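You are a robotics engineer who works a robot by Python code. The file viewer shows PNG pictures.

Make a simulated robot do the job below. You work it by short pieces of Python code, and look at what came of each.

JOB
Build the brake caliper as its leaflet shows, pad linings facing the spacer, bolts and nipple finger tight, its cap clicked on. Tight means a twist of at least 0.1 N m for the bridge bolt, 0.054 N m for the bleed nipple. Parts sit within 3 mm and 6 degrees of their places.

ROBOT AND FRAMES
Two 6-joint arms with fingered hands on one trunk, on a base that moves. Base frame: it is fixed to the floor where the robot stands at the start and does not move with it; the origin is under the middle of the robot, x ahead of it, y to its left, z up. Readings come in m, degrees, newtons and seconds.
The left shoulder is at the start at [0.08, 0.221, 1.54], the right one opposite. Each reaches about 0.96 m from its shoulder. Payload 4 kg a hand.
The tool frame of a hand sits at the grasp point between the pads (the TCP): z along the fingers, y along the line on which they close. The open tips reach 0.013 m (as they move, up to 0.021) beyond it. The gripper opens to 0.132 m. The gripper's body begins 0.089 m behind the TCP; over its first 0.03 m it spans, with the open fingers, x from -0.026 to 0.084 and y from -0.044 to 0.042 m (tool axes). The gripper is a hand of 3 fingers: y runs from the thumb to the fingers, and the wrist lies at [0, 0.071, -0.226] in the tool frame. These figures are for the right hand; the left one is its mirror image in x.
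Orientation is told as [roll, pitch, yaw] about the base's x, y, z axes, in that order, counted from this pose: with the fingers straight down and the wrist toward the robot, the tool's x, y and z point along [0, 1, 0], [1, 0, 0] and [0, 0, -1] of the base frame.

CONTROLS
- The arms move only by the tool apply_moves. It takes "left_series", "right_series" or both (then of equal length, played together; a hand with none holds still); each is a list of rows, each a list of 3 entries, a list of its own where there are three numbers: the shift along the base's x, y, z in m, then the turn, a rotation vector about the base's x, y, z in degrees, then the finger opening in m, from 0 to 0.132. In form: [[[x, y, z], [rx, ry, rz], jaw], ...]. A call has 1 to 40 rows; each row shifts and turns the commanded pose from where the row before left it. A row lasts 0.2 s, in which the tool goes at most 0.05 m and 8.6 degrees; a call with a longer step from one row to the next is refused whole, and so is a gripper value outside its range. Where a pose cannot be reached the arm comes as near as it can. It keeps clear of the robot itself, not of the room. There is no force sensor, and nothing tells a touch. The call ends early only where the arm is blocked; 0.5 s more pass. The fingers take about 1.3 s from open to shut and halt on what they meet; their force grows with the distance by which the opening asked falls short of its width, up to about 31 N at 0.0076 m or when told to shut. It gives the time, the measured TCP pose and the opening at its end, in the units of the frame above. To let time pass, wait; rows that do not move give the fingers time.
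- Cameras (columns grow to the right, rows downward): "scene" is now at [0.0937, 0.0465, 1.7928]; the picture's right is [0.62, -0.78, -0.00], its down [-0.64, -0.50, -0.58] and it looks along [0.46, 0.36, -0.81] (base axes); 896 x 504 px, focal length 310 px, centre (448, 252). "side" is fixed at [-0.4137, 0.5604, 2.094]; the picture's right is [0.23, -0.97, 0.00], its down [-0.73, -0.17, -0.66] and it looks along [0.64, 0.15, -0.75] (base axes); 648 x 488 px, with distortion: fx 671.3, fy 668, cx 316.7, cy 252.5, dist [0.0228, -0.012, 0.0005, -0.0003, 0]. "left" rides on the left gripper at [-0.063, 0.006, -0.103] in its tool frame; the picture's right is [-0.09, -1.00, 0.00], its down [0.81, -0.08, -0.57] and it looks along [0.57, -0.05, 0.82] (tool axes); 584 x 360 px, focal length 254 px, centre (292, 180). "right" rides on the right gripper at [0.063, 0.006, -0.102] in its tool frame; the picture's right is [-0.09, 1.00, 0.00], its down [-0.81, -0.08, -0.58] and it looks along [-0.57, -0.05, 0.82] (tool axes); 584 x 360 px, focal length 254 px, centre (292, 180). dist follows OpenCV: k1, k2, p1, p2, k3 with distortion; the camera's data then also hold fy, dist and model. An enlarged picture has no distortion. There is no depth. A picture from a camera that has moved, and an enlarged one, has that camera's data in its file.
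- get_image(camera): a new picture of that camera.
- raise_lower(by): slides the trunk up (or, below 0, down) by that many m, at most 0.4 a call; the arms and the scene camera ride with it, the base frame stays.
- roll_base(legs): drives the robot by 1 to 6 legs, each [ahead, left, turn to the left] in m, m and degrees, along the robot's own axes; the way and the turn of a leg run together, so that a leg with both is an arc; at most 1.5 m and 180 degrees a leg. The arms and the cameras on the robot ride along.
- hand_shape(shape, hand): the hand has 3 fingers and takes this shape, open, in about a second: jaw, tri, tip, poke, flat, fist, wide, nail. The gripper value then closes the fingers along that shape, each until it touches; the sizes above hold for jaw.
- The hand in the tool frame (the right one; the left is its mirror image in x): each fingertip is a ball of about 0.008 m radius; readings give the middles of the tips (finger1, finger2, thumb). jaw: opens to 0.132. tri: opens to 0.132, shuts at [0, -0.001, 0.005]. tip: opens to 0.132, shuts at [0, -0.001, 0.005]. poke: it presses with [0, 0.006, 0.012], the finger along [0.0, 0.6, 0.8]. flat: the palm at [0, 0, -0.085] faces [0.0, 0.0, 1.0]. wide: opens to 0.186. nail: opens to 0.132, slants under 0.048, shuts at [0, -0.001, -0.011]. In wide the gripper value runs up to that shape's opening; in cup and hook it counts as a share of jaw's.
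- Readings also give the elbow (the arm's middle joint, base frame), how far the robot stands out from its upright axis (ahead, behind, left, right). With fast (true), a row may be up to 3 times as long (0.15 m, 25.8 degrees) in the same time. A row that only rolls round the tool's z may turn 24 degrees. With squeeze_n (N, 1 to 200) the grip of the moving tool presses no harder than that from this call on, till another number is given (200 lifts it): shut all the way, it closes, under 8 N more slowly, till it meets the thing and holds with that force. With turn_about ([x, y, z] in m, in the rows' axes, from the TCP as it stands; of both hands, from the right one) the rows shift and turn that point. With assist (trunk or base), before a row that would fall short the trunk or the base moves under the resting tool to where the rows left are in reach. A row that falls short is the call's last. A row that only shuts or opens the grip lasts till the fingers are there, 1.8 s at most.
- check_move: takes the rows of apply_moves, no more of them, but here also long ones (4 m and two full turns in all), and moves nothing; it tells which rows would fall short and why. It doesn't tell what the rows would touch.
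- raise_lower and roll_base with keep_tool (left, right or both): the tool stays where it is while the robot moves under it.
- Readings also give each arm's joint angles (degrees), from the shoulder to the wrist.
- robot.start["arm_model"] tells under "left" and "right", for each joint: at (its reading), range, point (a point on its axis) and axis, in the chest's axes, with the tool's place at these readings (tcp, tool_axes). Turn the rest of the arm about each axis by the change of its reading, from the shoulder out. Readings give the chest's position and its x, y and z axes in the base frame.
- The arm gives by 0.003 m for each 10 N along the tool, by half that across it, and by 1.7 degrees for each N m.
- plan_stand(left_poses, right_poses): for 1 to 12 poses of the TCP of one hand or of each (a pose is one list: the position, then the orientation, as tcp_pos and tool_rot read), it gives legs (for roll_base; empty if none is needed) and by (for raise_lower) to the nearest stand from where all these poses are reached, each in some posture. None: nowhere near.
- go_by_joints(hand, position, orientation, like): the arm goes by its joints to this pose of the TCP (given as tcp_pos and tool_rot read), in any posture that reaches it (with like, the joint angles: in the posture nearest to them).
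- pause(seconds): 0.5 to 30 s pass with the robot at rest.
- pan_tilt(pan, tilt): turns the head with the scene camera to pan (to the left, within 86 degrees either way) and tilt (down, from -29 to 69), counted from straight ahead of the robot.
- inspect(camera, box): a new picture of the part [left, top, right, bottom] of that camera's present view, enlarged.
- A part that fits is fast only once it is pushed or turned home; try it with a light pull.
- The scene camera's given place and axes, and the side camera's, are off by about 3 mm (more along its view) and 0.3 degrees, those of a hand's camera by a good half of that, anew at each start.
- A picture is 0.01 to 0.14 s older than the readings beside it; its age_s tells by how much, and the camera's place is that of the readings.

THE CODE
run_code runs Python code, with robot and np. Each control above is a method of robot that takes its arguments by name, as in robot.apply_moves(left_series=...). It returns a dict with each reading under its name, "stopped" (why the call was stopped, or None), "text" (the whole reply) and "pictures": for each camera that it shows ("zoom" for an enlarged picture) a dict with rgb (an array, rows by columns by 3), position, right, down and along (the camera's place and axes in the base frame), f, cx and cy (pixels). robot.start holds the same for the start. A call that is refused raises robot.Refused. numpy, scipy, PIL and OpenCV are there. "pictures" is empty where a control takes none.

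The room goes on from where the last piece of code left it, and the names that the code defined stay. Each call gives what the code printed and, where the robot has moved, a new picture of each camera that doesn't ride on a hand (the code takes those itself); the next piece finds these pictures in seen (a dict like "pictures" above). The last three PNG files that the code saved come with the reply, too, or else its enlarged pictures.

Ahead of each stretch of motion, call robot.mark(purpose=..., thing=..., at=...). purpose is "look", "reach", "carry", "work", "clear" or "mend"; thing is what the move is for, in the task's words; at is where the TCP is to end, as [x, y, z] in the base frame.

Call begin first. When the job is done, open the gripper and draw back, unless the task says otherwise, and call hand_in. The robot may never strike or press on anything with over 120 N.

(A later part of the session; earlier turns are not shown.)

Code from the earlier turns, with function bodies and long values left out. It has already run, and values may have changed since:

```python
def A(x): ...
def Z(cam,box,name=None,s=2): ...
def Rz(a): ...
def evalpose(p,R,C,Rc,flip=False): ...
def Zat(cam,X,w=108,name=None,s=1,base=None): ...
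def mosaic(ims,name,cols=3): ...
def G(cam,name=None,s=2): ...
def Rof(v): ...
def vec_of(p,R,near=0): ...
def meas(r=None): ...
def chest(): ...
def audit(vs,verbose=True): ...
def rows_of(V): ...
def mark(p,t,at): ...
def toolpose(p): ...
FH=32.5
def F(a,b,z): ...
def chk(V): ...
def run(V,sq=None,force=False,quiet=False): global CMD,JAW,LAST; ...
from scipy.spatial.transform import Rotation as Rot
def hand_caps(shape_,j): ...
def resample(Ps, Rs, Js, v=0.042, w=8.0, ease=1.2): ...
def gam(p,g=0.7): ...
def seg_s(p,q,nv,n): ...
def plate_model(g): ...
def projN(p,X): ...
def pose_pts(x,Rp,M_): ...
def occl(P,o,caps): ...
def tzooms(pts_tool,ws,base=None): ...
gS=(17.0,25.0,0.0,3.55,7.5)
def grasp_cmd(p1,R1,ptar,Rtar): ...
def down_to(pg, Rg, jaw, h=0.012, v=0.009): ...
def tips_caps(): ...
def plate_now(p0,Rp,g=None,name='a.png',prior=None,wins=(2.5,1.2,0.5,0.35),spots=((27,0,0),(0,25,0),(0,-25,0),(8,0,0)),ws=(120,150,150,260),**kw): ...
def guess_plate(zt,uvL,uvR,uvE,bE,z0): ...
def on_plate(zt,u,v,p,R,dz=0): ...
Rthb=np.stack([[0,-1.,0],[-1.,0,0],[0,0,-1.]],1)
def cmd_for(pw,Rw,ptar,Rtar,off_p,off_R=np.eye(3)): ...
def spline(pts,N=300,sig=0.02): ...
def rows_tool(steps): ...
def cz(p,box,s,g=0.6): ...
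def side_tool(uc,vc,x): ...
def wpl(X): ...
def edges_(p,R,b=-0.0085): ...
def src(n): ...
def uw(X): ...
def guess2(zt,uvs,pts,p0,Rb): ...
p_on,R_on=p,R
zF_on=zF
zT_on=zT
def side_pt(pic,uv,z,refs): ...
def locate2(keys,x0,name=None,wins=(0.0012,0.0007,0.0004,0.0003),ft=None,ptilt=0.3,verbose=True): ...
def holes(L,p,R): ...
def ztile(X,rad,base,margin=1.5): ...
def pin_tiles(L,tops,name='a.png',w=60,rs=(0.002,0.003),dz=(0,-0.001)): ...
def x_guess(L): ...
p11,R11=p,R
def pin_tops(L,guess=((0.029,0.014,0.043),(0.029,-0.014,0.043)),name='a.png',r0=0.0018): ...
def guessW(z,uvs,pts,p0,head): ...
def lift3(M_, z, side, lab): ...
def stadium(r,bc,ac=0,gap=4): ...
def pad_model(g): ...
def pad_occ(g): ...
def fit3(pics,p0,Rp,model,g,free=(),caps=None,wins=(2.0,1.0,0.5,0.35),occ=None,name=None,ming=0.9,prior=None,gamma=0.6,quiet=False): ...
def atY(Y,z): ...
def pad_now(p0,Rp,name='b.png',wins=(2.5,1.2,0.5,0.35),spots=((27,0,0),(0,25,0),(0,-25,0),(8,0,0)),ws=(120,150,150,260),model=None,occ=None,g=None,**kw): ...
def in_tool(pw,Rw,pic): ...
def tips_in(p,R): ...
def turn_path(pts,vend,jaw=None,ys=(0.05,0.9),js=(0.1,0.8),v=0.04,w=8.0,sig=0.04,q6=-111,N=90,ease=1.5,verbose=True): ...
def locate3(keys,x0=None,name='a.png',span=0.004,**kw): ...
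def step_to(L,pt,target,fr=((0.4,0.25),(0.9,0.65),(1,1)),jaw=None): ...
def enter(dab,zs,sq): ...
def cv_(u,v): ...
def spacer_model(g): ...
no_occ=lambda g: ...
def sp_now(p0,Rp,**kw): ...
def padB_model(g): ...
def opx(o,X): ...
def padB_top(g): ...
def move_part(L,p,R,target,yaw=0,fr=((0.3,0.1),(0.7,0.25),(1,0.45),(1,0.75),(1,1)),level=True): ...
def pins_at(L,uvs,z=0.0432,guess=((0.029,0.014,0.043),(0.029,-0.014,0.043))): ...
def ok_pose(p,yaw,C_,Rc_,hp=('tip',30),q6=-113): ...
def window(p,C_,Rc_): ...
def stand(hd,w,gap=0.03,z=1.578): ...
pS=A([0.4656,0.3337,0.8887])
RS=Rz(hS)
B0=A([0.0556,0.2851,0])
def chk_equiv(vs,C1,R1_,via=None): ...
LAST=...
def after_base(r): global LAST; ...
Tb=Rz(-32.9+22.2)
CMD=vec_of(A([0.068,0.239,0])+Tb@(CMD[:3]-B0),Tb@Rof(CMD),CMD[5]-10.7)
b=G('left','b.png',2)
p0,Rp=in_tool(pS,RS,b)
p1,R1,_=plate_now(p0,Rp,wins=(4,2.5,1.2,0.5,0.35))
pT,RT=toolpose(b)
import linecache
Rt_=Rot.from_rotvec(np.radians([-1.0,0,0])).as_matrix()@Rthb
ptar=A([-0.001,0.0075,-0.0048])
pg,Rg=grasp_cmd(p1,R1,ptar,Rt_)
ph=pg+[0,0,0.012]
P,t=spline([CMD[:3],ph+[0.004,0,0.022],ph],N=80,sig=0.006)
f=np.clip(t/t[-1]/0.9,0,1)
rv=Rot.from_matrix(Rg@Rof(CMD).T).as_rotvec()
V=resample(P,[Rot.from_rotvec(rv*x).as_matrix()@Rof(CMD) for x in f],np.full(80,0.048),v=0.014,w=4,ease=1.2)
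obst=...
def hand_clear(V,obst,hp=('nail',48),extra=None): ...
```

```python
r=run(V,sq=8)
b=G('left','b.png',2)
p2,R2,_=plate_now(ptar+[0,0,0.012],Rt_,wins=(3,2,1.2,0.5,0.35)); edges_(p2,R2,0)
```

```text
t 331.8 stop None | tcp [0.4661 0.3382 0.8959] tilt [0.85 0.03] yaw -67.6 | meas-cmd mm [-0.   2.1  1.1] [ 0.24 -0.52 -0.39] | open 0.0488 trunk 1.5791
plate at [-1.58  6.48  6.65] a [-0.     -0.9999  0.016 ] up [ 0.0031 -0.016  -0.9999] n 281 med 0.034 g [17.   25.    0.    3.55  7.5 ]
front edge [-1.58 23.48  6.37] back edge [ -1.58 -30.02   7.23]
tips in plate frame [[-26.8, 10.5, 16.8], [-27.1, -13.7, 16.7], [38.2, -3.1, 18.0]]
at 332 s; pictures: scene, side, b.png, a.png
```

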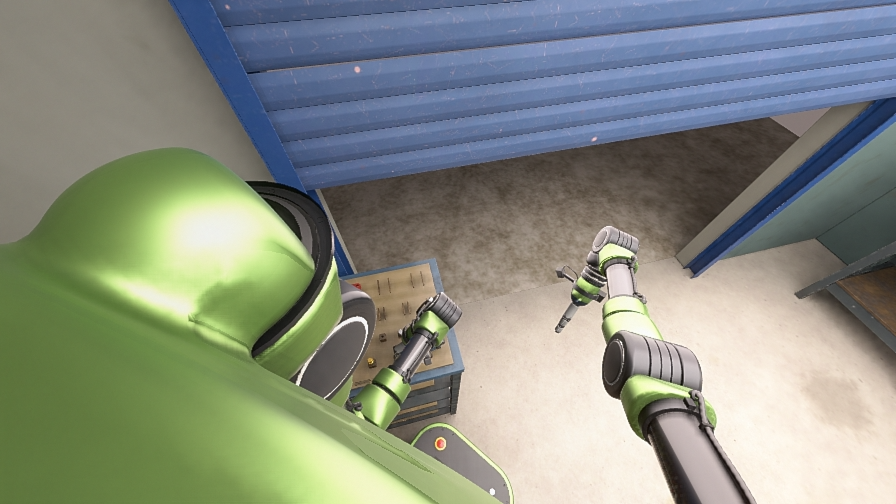

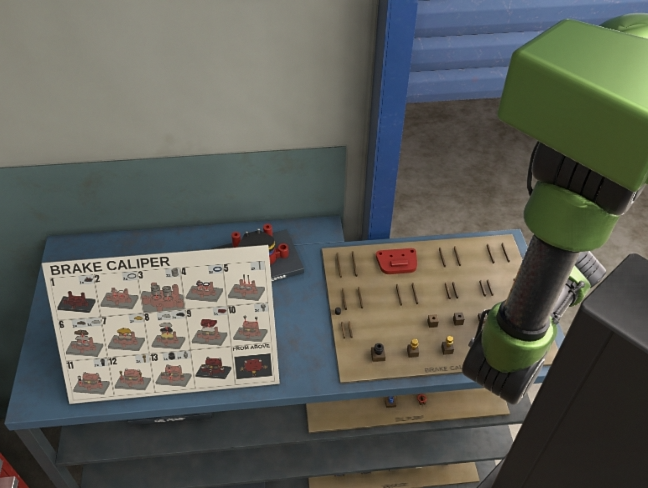

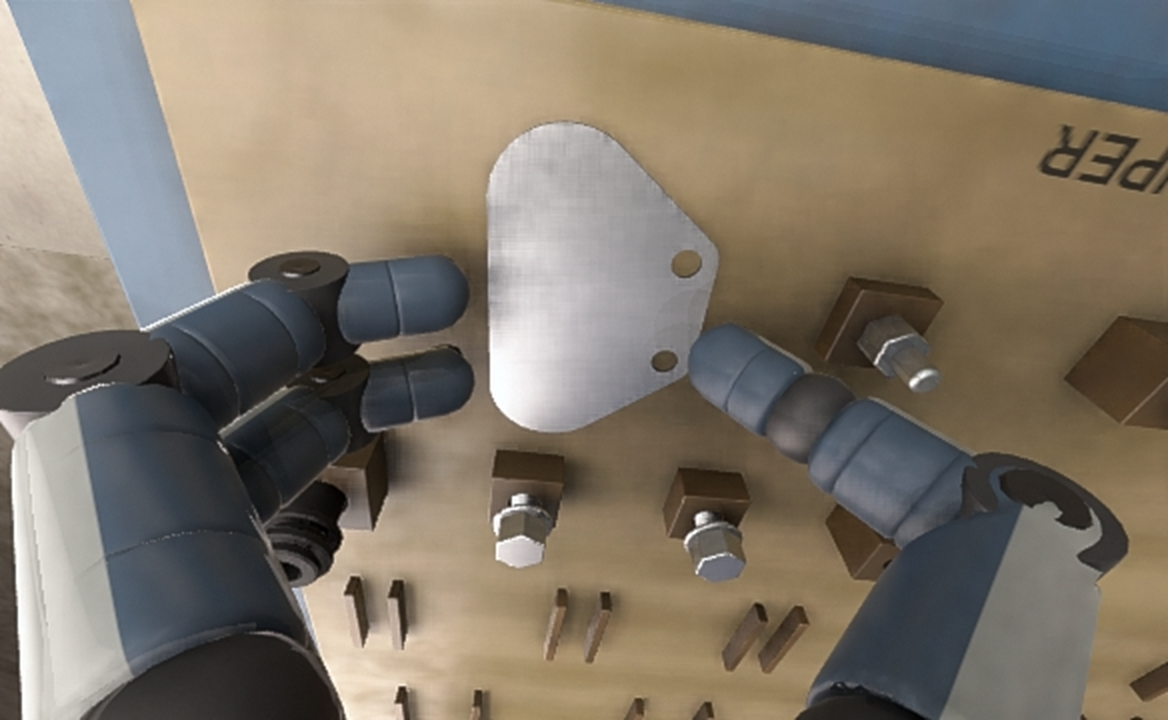

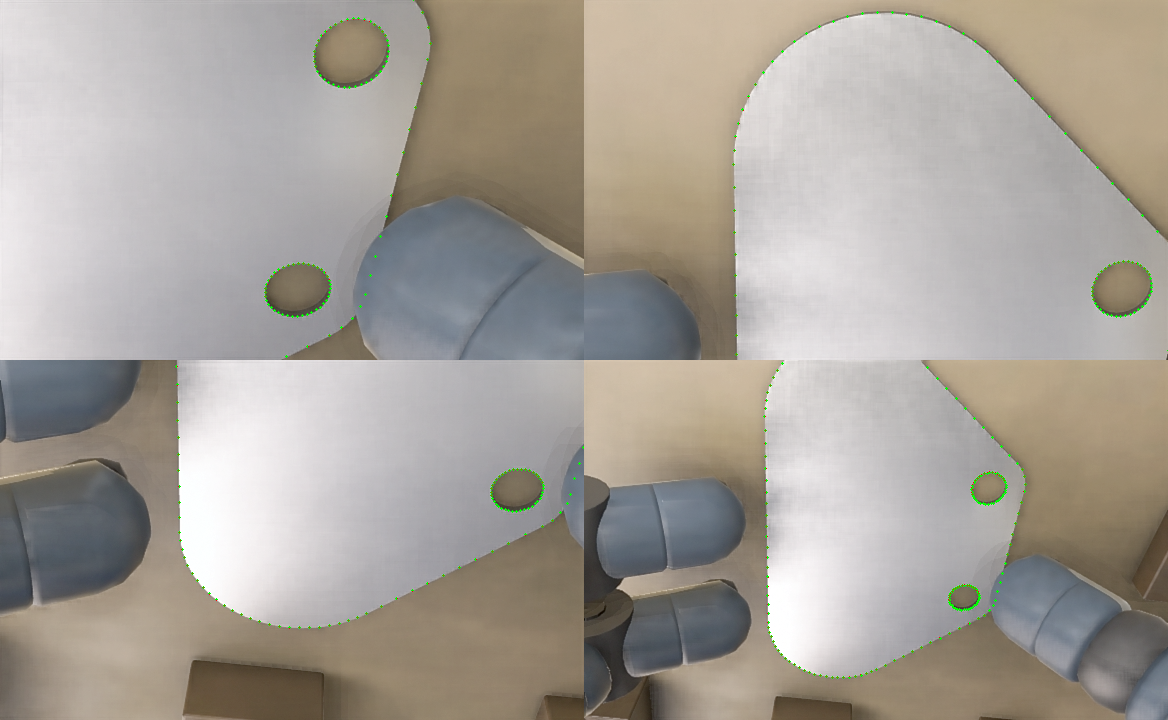

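```python
ptar=A([0.0003,0.0075,-0.0048])
pg,Rg=grasp_cmd(p2,R2,ptar,Rt_); v=vec_of(pg,Rg,-67); print(v)
V=np.array([np.r_[pg-Rg[:,2]*h/1000,v[3:],0.048] for h in (8,4.5,1.8,0)])
r=run(V,sq=8)
p3,R3,_=plate_now(ptar+[0,0,0.001],Rt_,wins=(2,1.2,0.5,0.35)); edges_(p3,R3,0); print(LAST['left_fingertips'])
```

```text
[  0.4639   0.3364   0.8834   0.6226   0.7382 -67.209 ]
t 332.9 stop None | tcp [0.463  0.3384 0.8856] tilt [0.85 0.57] yaw -67.5 | meas-cmd mm [-0.9  2.   2.2] [ 0.22 -0.17 -0.29] | open 0.0478 trunk 1.5785
plate at [ 0.09  7.53 -2.65] a [ 0.0001 -0.9998  0.0197] up [-0.0054 -0.0197 -0.9998] n 271 med 0.03 g [17.   25.    0.    3.55  7.5 ]
front edge [ 0.09 24.52 -2.99] back edge [  0.09 -28.97  -1.93]
tips in plate frame [[-25.6, 12.0, 7.5], [-24.8, -12.6, 7.2], [39.4, -0.7, 9.6]]
[[-0.0124, 0.0317, -0.0106], [0.0123, 0.0309, -0.0104], [0.0003, -0.0334, -0.0115]]
at 333 s; pictures: scene, side, a.png
```

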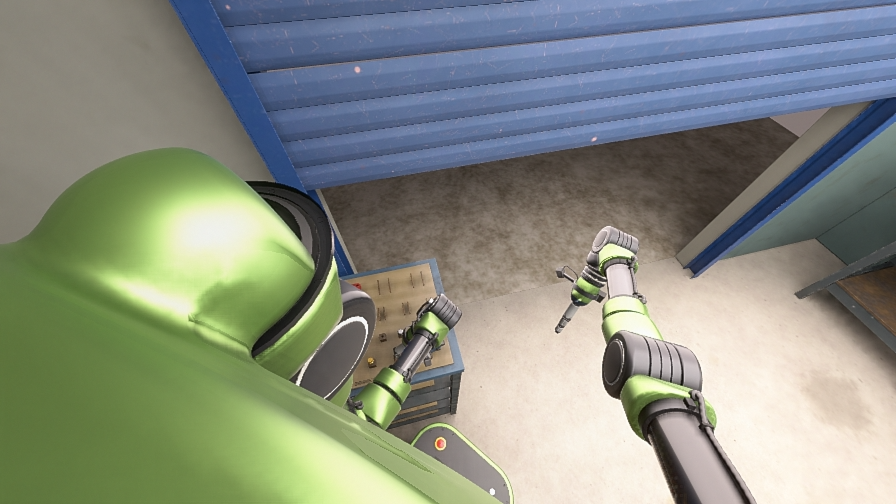

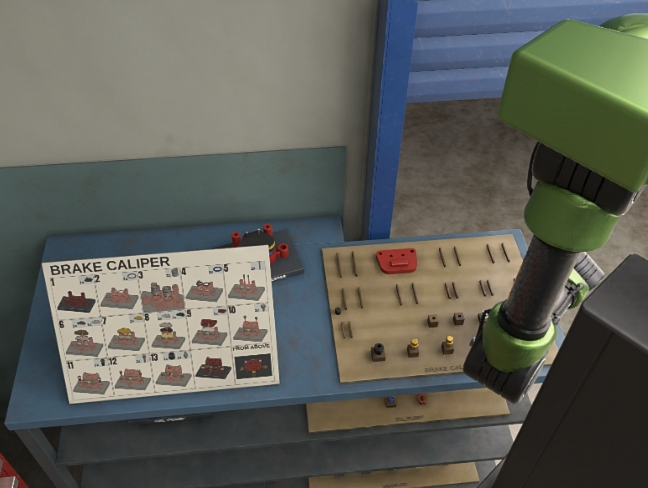

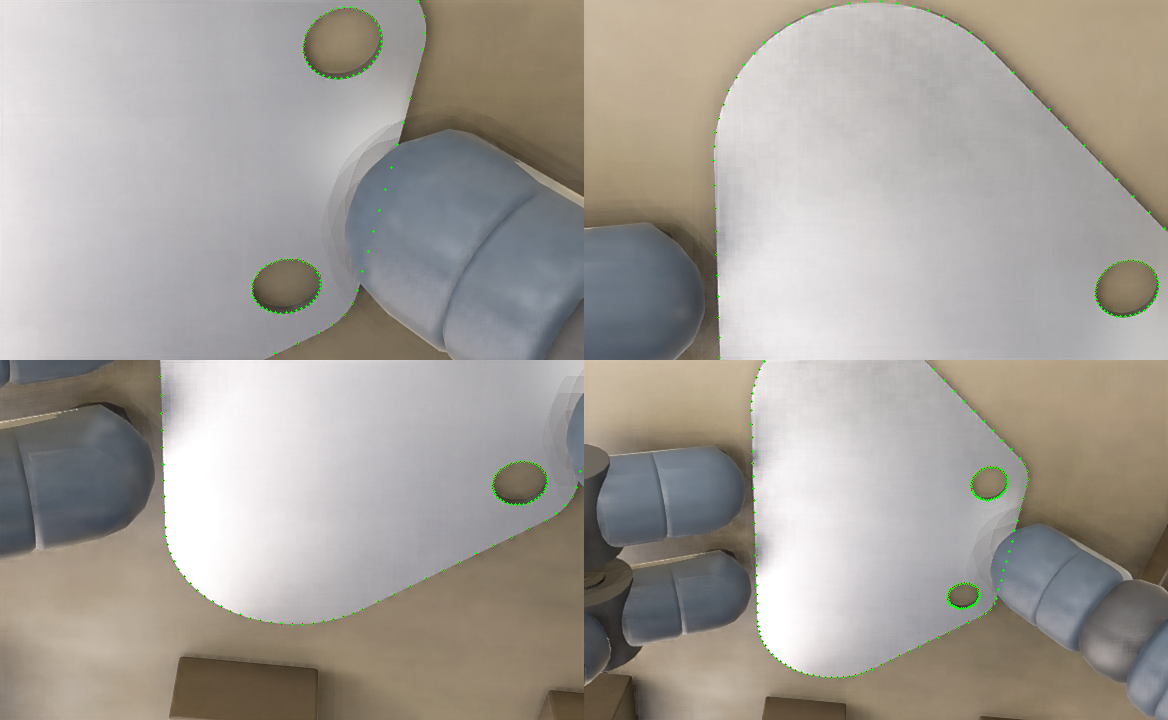

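```python
V=rows_tool([(0,1.5,0,0.048),(0,3.0,0,0.044),(0,3.0,0,0.040),(0,3.0,-0.2,0.036),(0,3.0,-0.3,0.030),(0,3.0,-0.3,0.030),(0,3.0,-0.5,0.030),(0,3.0,-0.7,0.030)])
r=run(V,sq=8); print(LAST['left_fingertips'])
p4,R4,_=plate_now(A([0.0002,0.0088,-0.0035]),Rt_,wins=(2.5,1.2,0.5,0.35)); edges_(p4,R4,0)
zF=Z('left',[205,120,295,215],None,2); zT=Z('left',[315,145,385,200],None,2)
mosaic([gam(z,0.55)['rgb'][::2,::2] for z in (zF_on,zT_on,zF,zT)],'c.png',2); edges_(p_on,R_on,0)
```

```text
t 334.8 stop None | tcp [0.4637 0.3361 0.8843] tilt [0.75 0.53] yaw -67.5 | meas-cmd mm [-1.3  2.5  0.2] [ 0.13 -0.21 -0.29] | open 0.0419 trunk 1.5783
[[-0.0117, 0.0286, -0.0106], [0.0122, 0.0278, -0.0113], [-0.0002, -0.029, -0.0128]]
plate at [-0.18  8.5  -3.53] a [ 0.0007 -0.9999  0.0168] up [-0.0062 -0.0168 -0.9998] n 223 med 0.03 g [17.   25.    0.    3.55  7.5 ]
front edge [-0.2  25.49 -3.81] back edge [ -0.16 -28.    -2.91]
tips in plate frame [[-21.5, 11.1, 6.8], [-20.7, -12.8, 7.3], [36.0, -0.4, 9.9]]
front edge [-3.05 26.09 -4.58] back edge [ -2.18 -27.39  -3.64]
tips in plate frame [[-21.0, 8.2, 5.9], [-19.9, -15.7, 6.8], [36.7, -2.3, 9.2]]
at 335 s; pictures: scene, side, a.png, c.png
```

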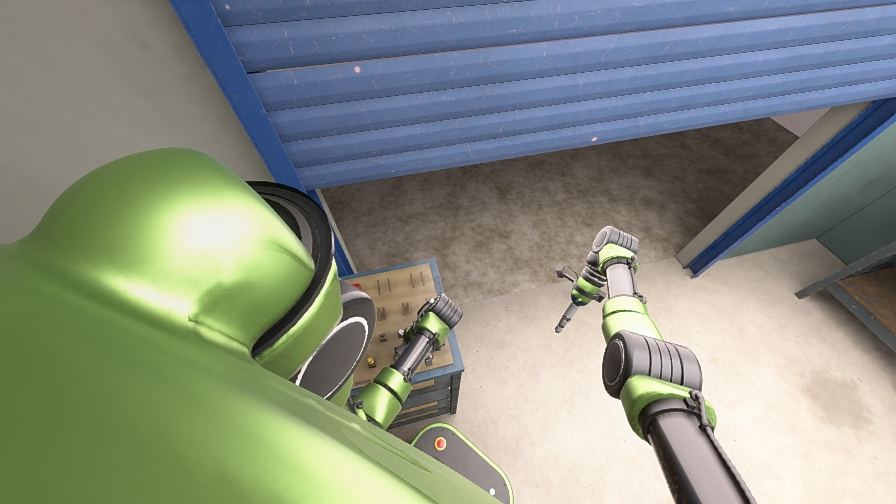

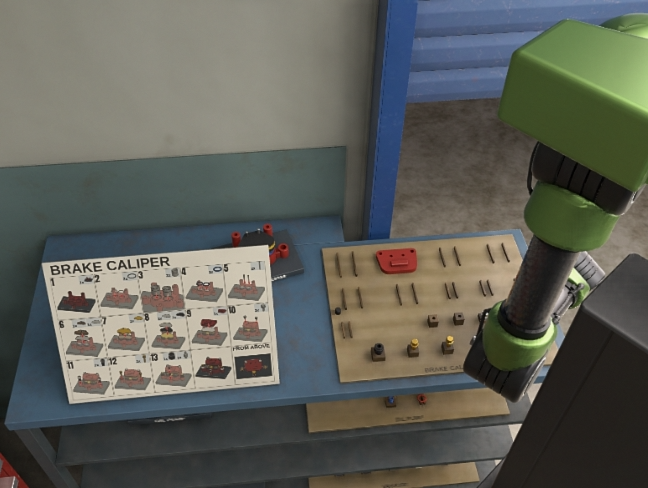

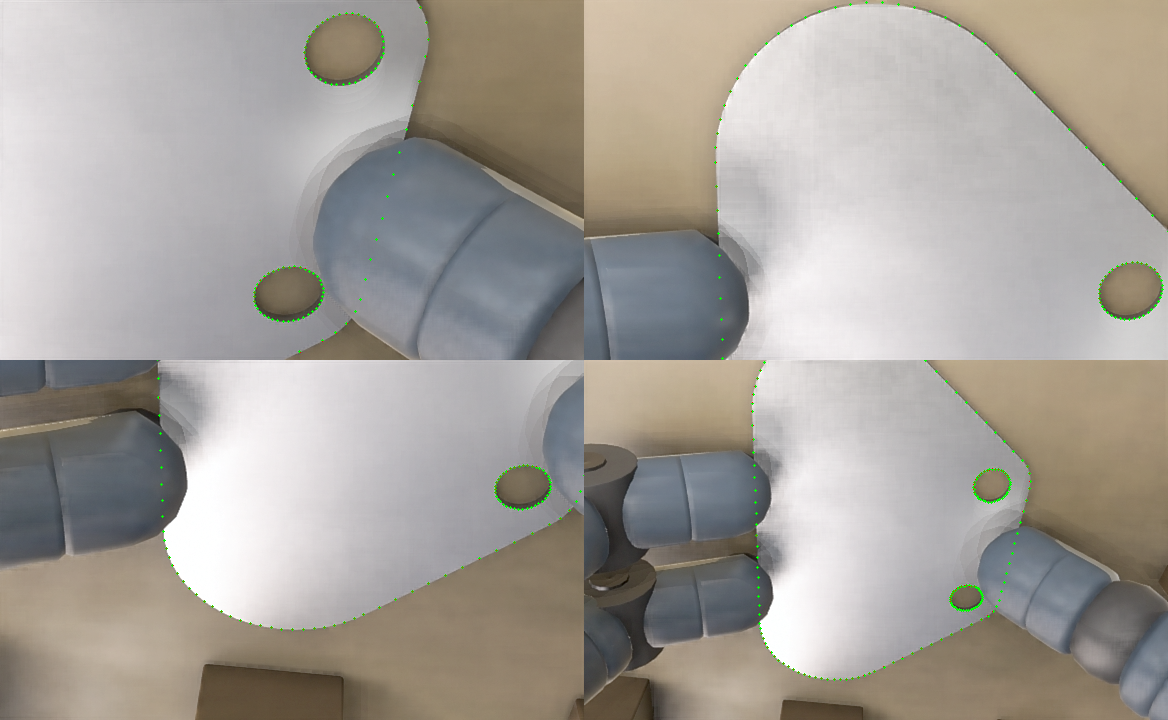

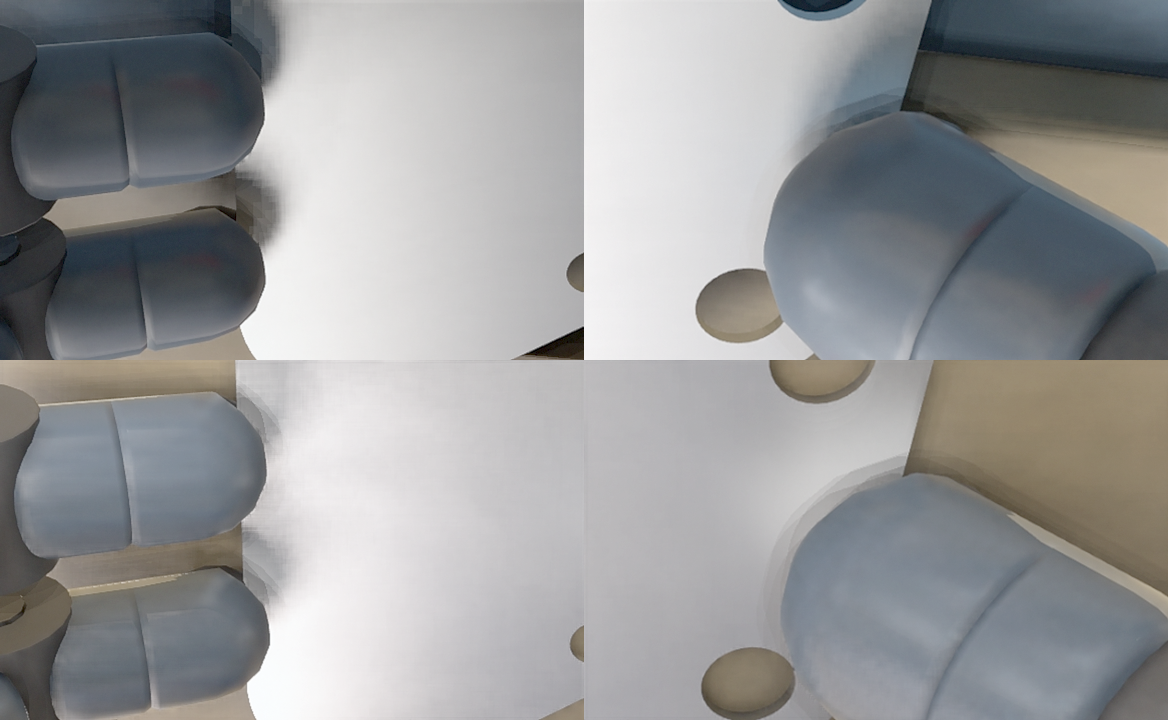

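```python
mark('carry','shim',F(0.01,0,0.029))
pT,RT=toolpose(G('left')); z0=(pT+RT@p4)[2]
V=rows_tool([(0,0,-0.25*k,0.030) for k in range(1,11)])
r=run(V,sq=8); print(LAST['left_fingertips'])
p5,R5,_=plate_now(p4+A([0,-0.0003,0.0005]),R4,wins=(2.5,1.2,0.5,0.35)); edges_(p5,R5,0)
pT,RT=toolpose(G('left')); print((pT+RT@p5)[2]-z0)
```

```text
t 336.9 stop None | tcp [0.4659 0.3356 0.8861] tilt [0.75 0.53] yaw -67.5 | meas-cmd mm [ 0.8  2.  -0.5] [ 0.13 -0.21 -0.29] | open 0.0419 trunk 1.5783
[[-0.0117, 0.0286, -0.0106], [0.0122, 0.0278, -0.0113], [-0.0002, -0.029, -0.0128]]
plate at [-0.2   8.47 -3.5 ] a [ 0.0004 -0.9998  0.0182] up [-0.0058 -0.0182 -0.9998] n 224 med 0.027 g [17.   25.    0.    3.55  7.5 ]
front edge [-0.2  25.46 -3.81] back edge [ -0.18 -28.03  -2.84]
tips in plate frame [[-21.6, 11.1, 6.8], [-20.8, -12.8, 7.3], [36.0, -0.4, 9.9]]
0.0009537665038893417
at 337 s; pictures: scene, side, a.png
```

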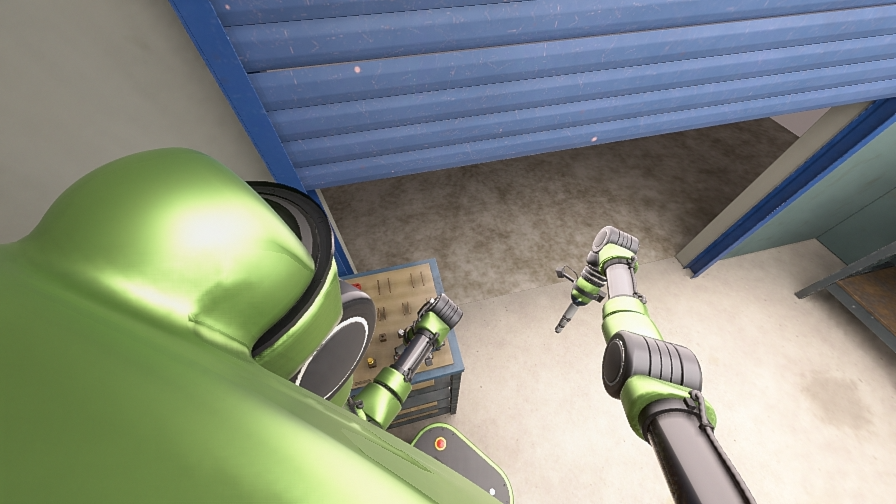

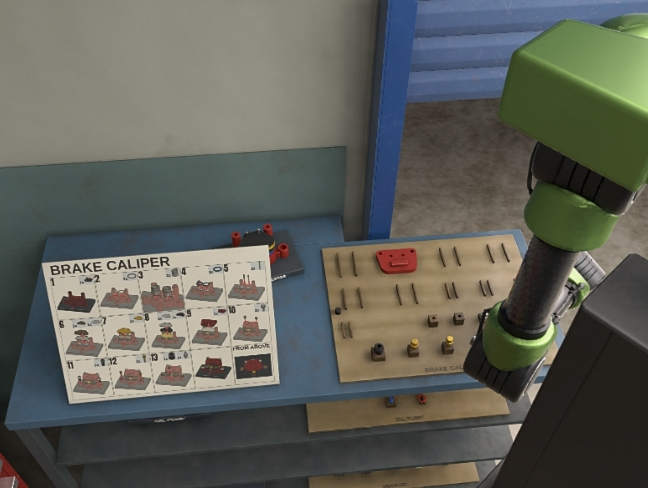

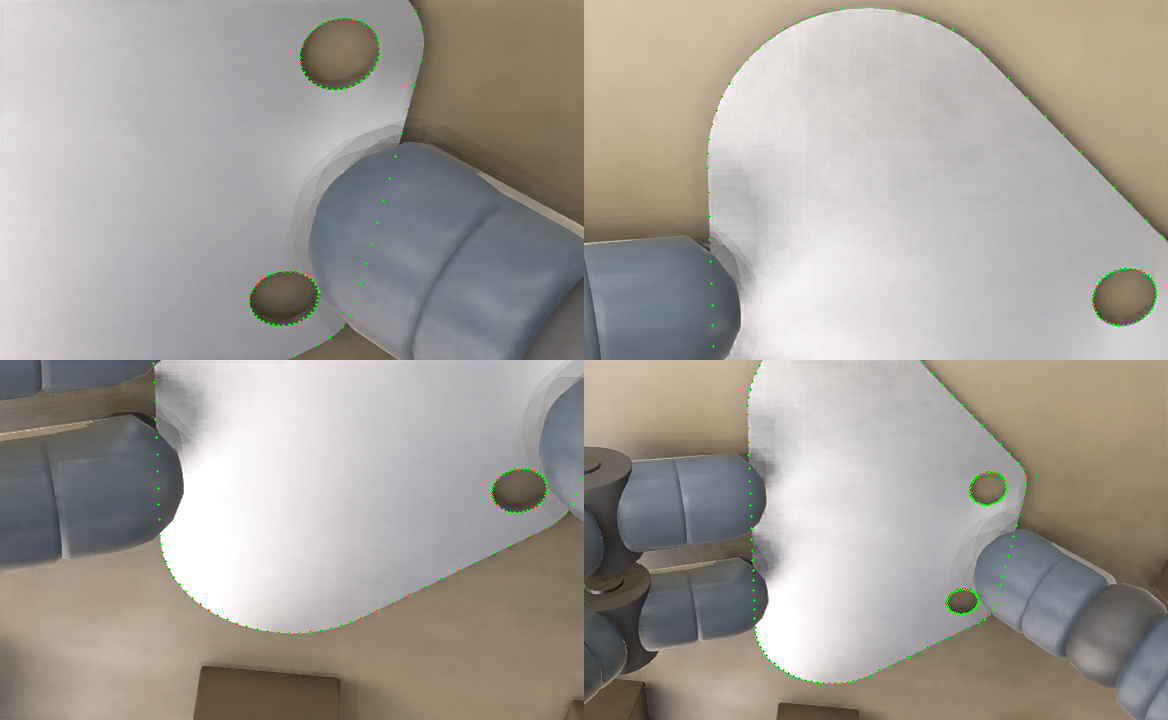

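```python
Ms,lab=plate_model(gS); ext=p5+np.c_[Ms[lab!='hole'][:,:2]/1000,np.full((lab!='hole').sum(),-0.002)]@R5.T
obst.update({'gp1':(A([0.385,0.544]),0.937,0.01),'gp2':(A([0.409,0.474]),0.937,0.01),'blk1':(A([0.485,0.459]),0.912,0.014),'blk2':(A([0.467,0.512]),0.912,0.014),'bridge':(A([0.622,0.615]),0.918,0.055),
 'postL':(F(0.039,0.038,0)[:2],0.9625,0.0095),'postR':(F(0.039,-0.038,0)[:2],0.9625,0.0095),'pinL':(F(0.03,0.014,0)[:2],0.9725,0.003),'pinR':(F(0.03,-0.014,0)[:2],0.9725,0.003),'stack':(F(0,0,0)[:2],0.9605,0.043)})
pc,Rc3=cmd_for(F(0.0013,-0.0003,0.0432+0.0012+0.012),Rz(FH-0.7),p5,R5,A([-0.003,0.0015,0.0015])); vE=vec_of(pc,Rc3,212.5); print(vE)
c0=CMD.copy()
V=turn_path([c0[:3]+[0,0,0.03],c0[:3]+[0.012,0.012,0.062],A([0.525,0.46,0.962]),A([0.54,0.68,0.975]),A([0.548,0.84,0.998]),vE[:3]+[-0.002,-0.02,0.008]],vE,ys=(0.085,0.86),v=0.02,w=7.5,sig=0.012,ease=3,N=140)
print(V[:8].round(3)); print(V[8::4].round(3)); print(hand_clear(V,obst,('nail',42),ext)); print(chk(V)); print(robot.check_move(left_series=rows_of(V[1::2]))['text'][:100])
```

```text
[  0.5624   0.9339   0.9804   0.8293  -0.7114 211.8197]
rows 49 max lean 24.0 q6 min -110.9 max joint step [4. 4. 0. 6. 4. 4. 7.] {'joint': (4.108, 1), 'elbow': (50.321, 48), 'leaf': (0.051, 47), 'camleaf': (0.106, 41), 'post': (0.084, 29), 'wall': (0.084, 48)}
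[[  0.465   0.334   0.89    0.513   0.233 -67.209   0.03 ]
 [  0.465   0.334   0.9     0.153  -1.421 -67.209   0.03 ]
 [  0.466   0.334   0.916  -0.525  -4.648 -67.209   0.03 ]
 [  0.471   0.34    0.934  -1.12   -8.862 -67.209   0.03 ]
 [  0.477   0.347   0.946  -1.289 -12.173 -62.837   0.03 ]
 [  0.482   0.357   0.95   -0.937 -14.754 -55.91    0.03 ]
 [  0.487   0.368   0.951  -0.227 -17.178 -48.909   0.03 ]
 [  0.492   0.381   0.953   0.713 -19.156 -41.772   0.03 ]]
[[  0.497   0.393   0.954   1.791 -20.259 -34.424   0.03 ]
 [  0.518   0.444   0.96    6.227 -22.593  -4.752   0.03 ]
 [  0.528   0.498   0.964  10.176 -21.788  25.15    0.03 ]
 [  0.531   0.553   0.968  13.348 -20.161  55.034   0.03 ]
 [  0.535   0.608   0.971  14.05  -16.487  84.675   0.03 ]
 [  0.539   0.661   0.974   9.223  -8.811 112.792   0.03 ]
 [  0.542   0.711   0.98    2.028  -1.429 140.245   0.03 ]
 [  0.544   0.765   0.987   0.804  -0.496 169.51    0.03 ]
 [  0.547   0.819   0.995   0.82   -0.644 198.858   0.03 ]
 [  0.556   0.887   0.992   0.829  -0.711 211.82    0.03 ]
 [  0.562   0.934   0.98    0.829  -0.711 211.82    0.03 ]]
{'nip': (0.0119, 0), 'bolt1': (0.0291, 11), 'bolt2': (0.0117, 2), 'sl2': (0.0264, 0), 'gp1': (0.0933, 17), 'gp2': (0.0444, 12), 'blk1': (0.0373, 11), 'blk2': (0.0454, 16), 'bridge': (0.0567, 25), 'postL': (0.0216, 48), 'postR': (0.0214, 48), 'pinL': (0.0112, 48), 'pinR': (0.0113, 48), 'stack': (0.0207, 48)}
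left hand would fall short: row 9 (row 9: the arm would meet the robot's body; short by 0.01 m and 6.0 degrees; another posture of the arm reaches the last pose; with assist the robot looks for a plac
left hand would fall short: row 5 (row 5: the arm would meet the robot's body; short by 0.024 m and
at 337 s; pictures: scene, side
```

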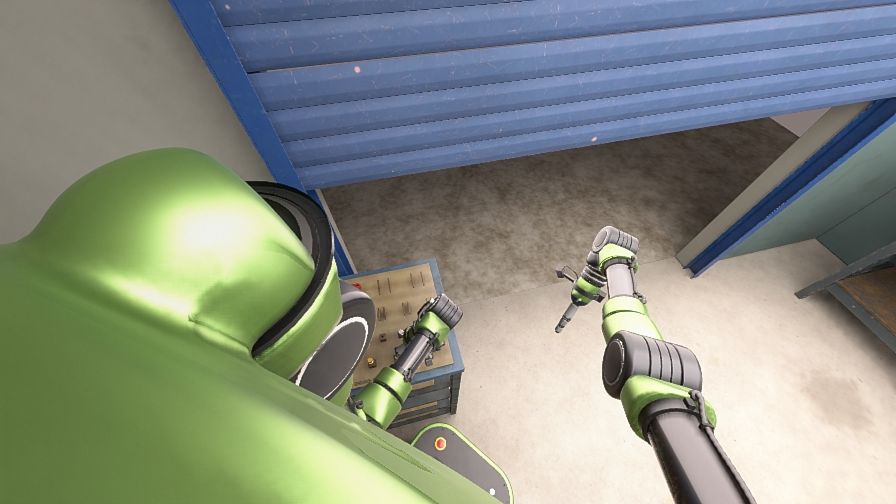

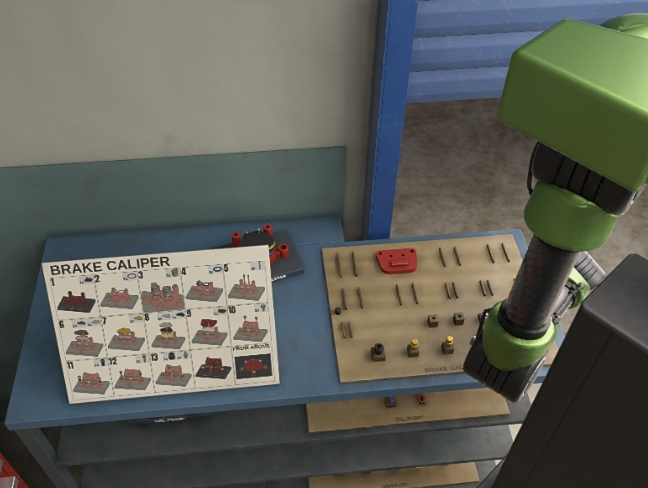

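```python
V=turn_path([c0[:3]+[0,0,0.028],c0[:3]+[0.022,0.008,0.056],A([0.545,0.40,0.948]),A([0.565,0.53,0.955]),A([0.555,0.70,0.972]),A([0.552,0.84,0.998]),vE[:3]+[-0.002,-0.02,0.008]],vE,ys=(0.10,0.86),v=0.018,w=7.5,sig=0.014,ease=5,N=140)
print(V[:8].round(3)); print(V[8::4].round(3)); print(hand_clear(V,obst,('nail',42),ext)); print(chk(V)); print(robot.check_move(left_series=rows_of(V[1::2]))['text'][:100])
C_,Rc_=chest(); print(np.array([Rc_.T@(evalpose(v[:3],Rof(v),C_,Rc_)[3][3]-C_) for v in V[4:22:2]]).round(3))
```

```text
rows 52 max lean 23.9 q6 min -111.4 max joint step [4. 3. 0. 5. 4. 4. 8.] {'joint': (3.644, 2), 'elbow': (50.321, 51), 'leaf': (0.051, 50), 'camleaf': (0.107, 43), 'post': (0.064, 31), 'wall': (0.084, 51)}
[[  0.465   0.334   0.888   0.576   0.523 -67.209   0.03 ]
 [  0.465   0.334   0.894   0.431  -0.142 -67.209   0.03 ]
 [  0.465   0.334   0.903   0.164  -1.372 -67.209   0.03 ]
 [  0.467   0.334   0.915  -0.258  -3.423 -67.209   0.03 ]
 [  0.476   0.337   0.928  -0.739  -6.438 -67.209   0.03 ]
 [  0.487   0.343   0.94   -1.102 -10.179 -67.209   0.03 ]
 [  0.497   0.352   0.943  -0.972 -13.254 -61.894   0.03 ]
 [  0.506   0.361   0.944  -0.587 -15.848 -54.885   0.03 ]]
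[[  0.516   0.371   0.945  -0.02  -18.118 -47.757   0.03 ]
 [  0.547   0.414   0.949   3.257 -21.727 -17.955   0.03 ]
 [  0.556   0.47    0.952   7.491 -22.531  12.205   0.03 ]
 [  0.564   0.526   0.955  10.72  -21.157  42.412   0.03 ]
 [  0.562   0.582   0.96   12.155 -17.467  72.444   0.03 ]
 [  0.559   0.636   0.966   9.604 -10.706 101.539   0.03 ]
 [  0.556   0.688   0.971   3.003  -2.476 129.369   0.03 ]
 [  0.554   0.742   0.98    0.817  -0.458 158.808   0.03 ]
 [  0.553   0.797   0.99    0.812  -0.59  188.492   0.03 ]
 [  0.554   0.856   0.996   0.829  -0.711 211.82    0.03 ]
 [  0.561   0.919   0.986   0.829  -0.711 211.82    0.03 ]]
{'nip': (0.0111, 0), 'bolt1': (0.0158, 10), 'bolt2': (0.0104, 3), 'sl2': (0.0255, 0), 'gp1': (0.1124, 17), 'gp2': (0.0586, 15), 'blk1': (0.0336, 15), 'blk2': (0.0557, 18), 'bridge': (0.0439, 27), 'postL': (0.0216, 51), 'postR': (0.0214, 51), 'pinL': (0.0112, 51), 'pinR': (0.0113, 51), 'stack': (0.0207, 51)}
ok
every row is in reach
left fingertips at the last pose, as now bent (base frame): [[0.532, 0.931, 0.
[[-0.015  0.207 -0.365]
 [-0.023  0.199 -0.363]
 [-0.016  0.189 -0.364]
 [ 0.002  0.185 -0.368]
 [ 0.017  0.182 -0.37 ]
 [ 0.027  0.179 -0.371]
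 [ 0.039  0.18  -0.373]
 [ 0.051  0.185 -0.374]
 [ 0.062  0.194 -0.375]]
at 337 s; pictures: scene, side
```

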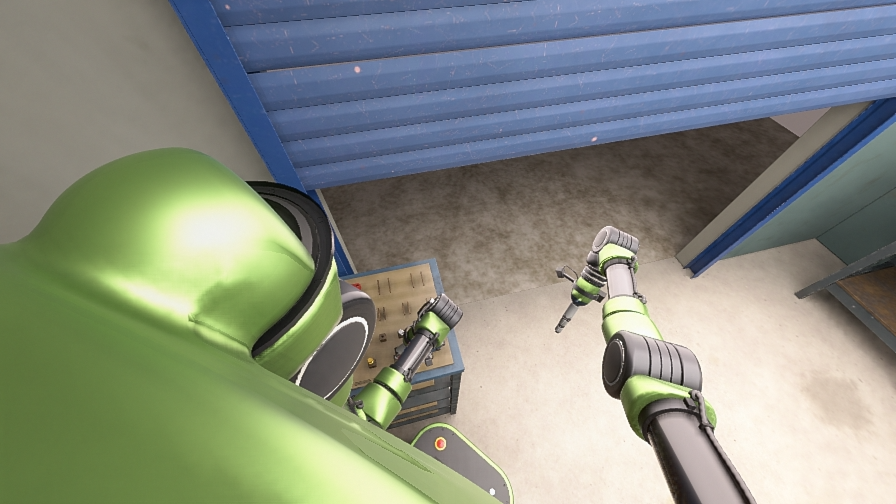

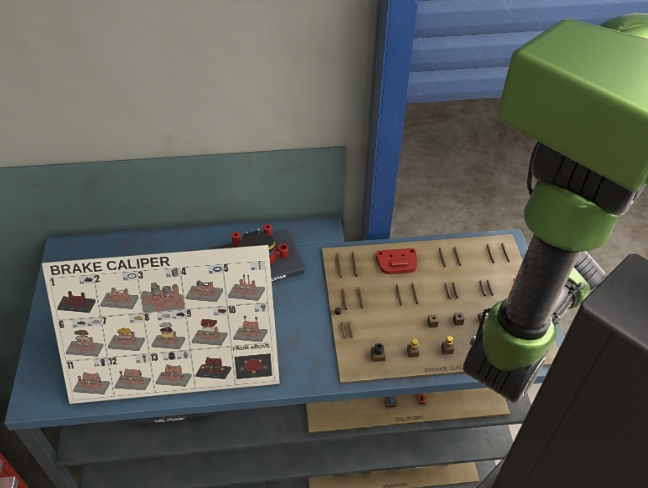

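```python
def reease(V,start,e0=4,e1=2.5,v=0.018,w=7.8):
    W=np.vstack([np.r_[start,V[0][6]],V]); t=np.arange(len(W)); tt=np.linspace(0,len(W)-1,600)
    from scipy.interpolate import PchipInterpolator
    D=PchipInterpolator(t,W,axis=0)(tt); Rs=Rot.from_matrix(np.array([Rof(x) for x in D]))
    c=np.maximum(np.linalg.norm(np.diff(D[:,:3],axis=0),axis=1)/v,np.degrees((Rs[1:]*Rs[:-1].inv()).magnitude())/w)+1e-9; s=np.r_[0,np.cumsum(c)]; n=1
    while True:
        k=np.arange(n)+0.5; sp=np.minimum(1,np.minimum((k+.3)/(e0+.3),(n-k+.3)/(e1+.3)))
        if sp.sum()>=s[-1]: break
        n+=1
    q=np.cumsum(sp)/sp.sum()*s[-1]
    return np.stack([np.interp(q,s,D[:,k]) for k in range(7)],1)
V1=reease(V[:33],CMD,e0=5); V2=reease(V[33:],V[32][:6],e0=2.5,e1=3.5); print(len(V1),len(V2))
r=run(V1,sq=8); print(LAST['left_fingertips'])
p6,R6,_=plate_now(p5,R5,wins=(2.5,1.2,0.5,0.35)); edges_(p6,R6,0)
```

```text
33 19
t 344.0 stop None | tcp [0.5557 0.6885 0.9717] tilt [ 2.84 -2.08] yaw 128.97 | meas-cmd mm [-0.   0.5  0.9] [-0.16  0.4  -0.4 ] | open 0.0418 trunk 1.5787
[[-0.0117, 0.0286, -0.0106], [0.0122, 0.0278, -0.0113], [-0.0002, -0.029, -0.0128]]
plate at [-0.25  8.53 -3.26] a [ 0.0011 -0.9999  0.0157] up [-0.007  -0.0157 -0.9999] n 224 med 0.029 g [17.   25.    0.    3.55  7.5 ]
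front edge [-0.27 25.52 -3.52] back edge [ -0.21 -27.97  -2.68]
tips in plate frame [[-21.5, 11.0, 7.1], [-20.7, -12.9, 7.6], [36.1, -0.5, 10.1]]
at 344 s; pictures: scene, side, a.png
```

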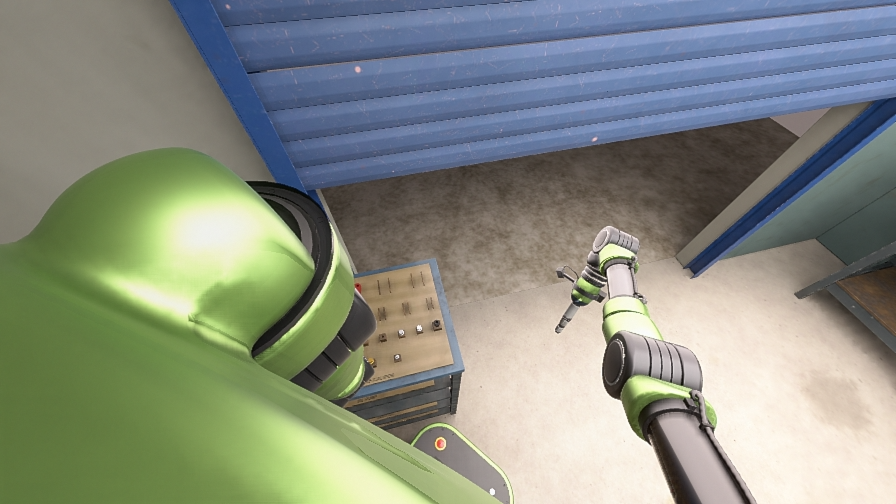

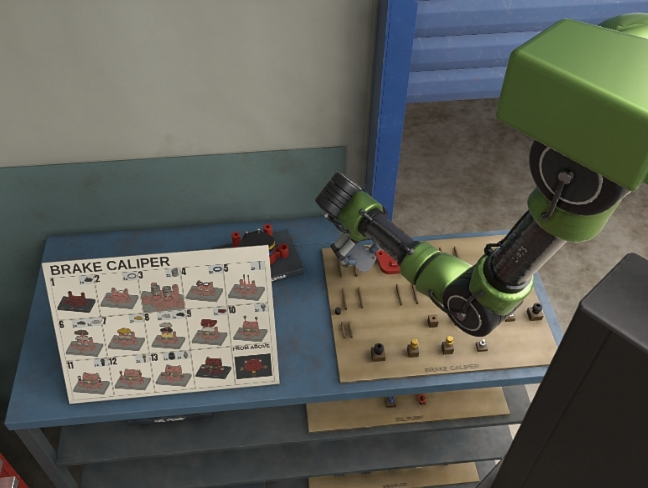

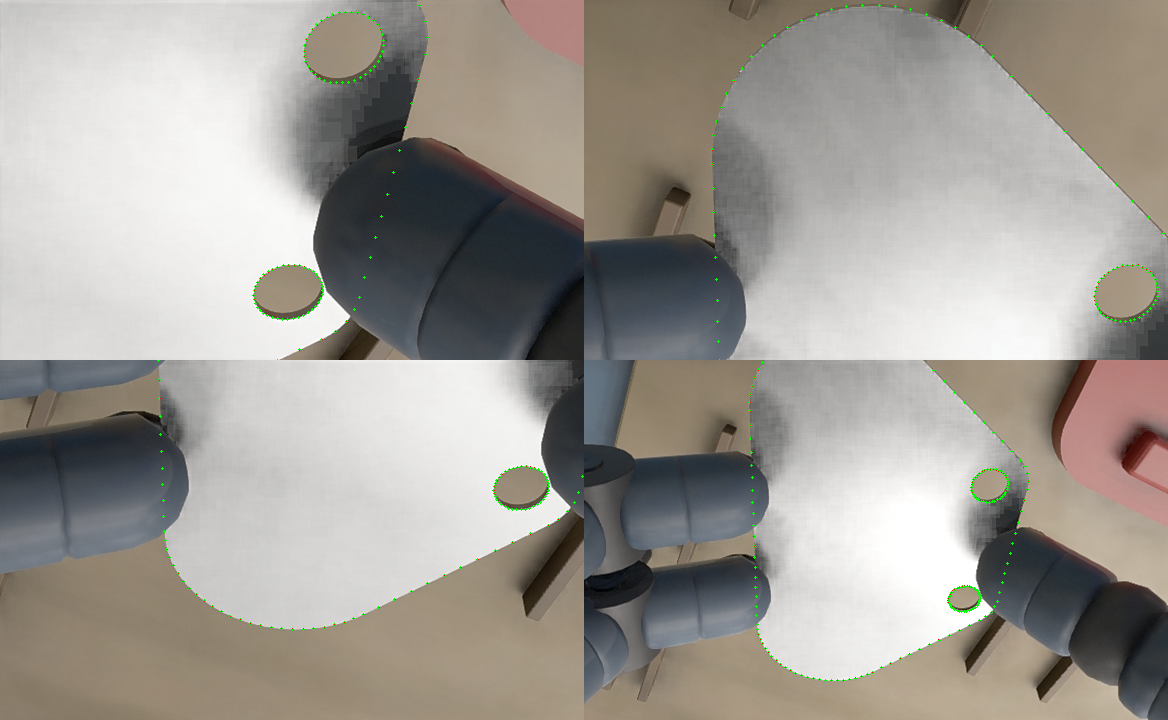

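```python
bBr=G('left'); zBr=Zat('left',A([0.622,0.615,0.905]),260,None,1,base=bBr)
f=np.linspace(0,1,len(V2))[:,None]; V2[:,:3]+=f*A([-0.0018,0.0003,0.0005])
r=run(V2,sq=8); print(LAST['left_fingertips'])
b=G('left','c.png',2)
p6,R6,_=plate_now(p6,R6,name='b.png',wins=(1.2,0.5,0.35)); edges_(p6,R6,0)
L=locate3(['nip','postL','earL','nipO','postLO'],None,name='a.png'); holes(L,p6,R6)
```

```text
t 348.6 stop None | tcp [0.5609 0.9363 0.9803] tilt [ 0.66 -0.89] yaw 211.3 | meas-cmd mm [ 0.3  2.1 -0.6] [-0.17 -0.18 -0.52] | open 0.0415 trunk 1.5774
[[-0.0117, 0.0286, -0.0106], [0.0122, 0.0278, -0.0113], [-0.0002, -0.029, -0.0128]]
plate at [-0.26  8.52 -3.3 ] a [ 0.0015 -0.9998  0.0195] up [-0.0035 -0.0195 -0.9998] n 225 med 0.026 g [17.   25.    0.    3.55  7.5 ]
front edge [-0.29 25.52 -3.63] back edge [ -0.21 -27.97  -2.59]
tips in plate frame [[-21.5, 11.0, 6.9], [-20.7, -12.9, 7.6], [36.0, -0.4, 10.2]]
fix [ 0.5492  0.9306  0.9298 -0.2083  0.0031 32.3374] 
 tool in fixture mm [12.41 -1.99 50.66] [  0.25  -1.01 178.88] {'nip': (120, 120, 4.36), 'postL': (120, 120, 4.35), 'earL': (46, 52, 7.35), 'nipO': (92, 104, np.float64(8.89)), 'postLO': (105, 105, np.float64(9.35))}
hole in fixture [33.13 11.82 53.77]
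hole in fixture [ 32.54 -16.18  53.74]
origin [ 3.84 -1.57 53.82] yaw -1.2 up [ 0.002  -0.0012  1.    ]
at 349 s; pictures: scene, side, c.png, b.png, a.png
```

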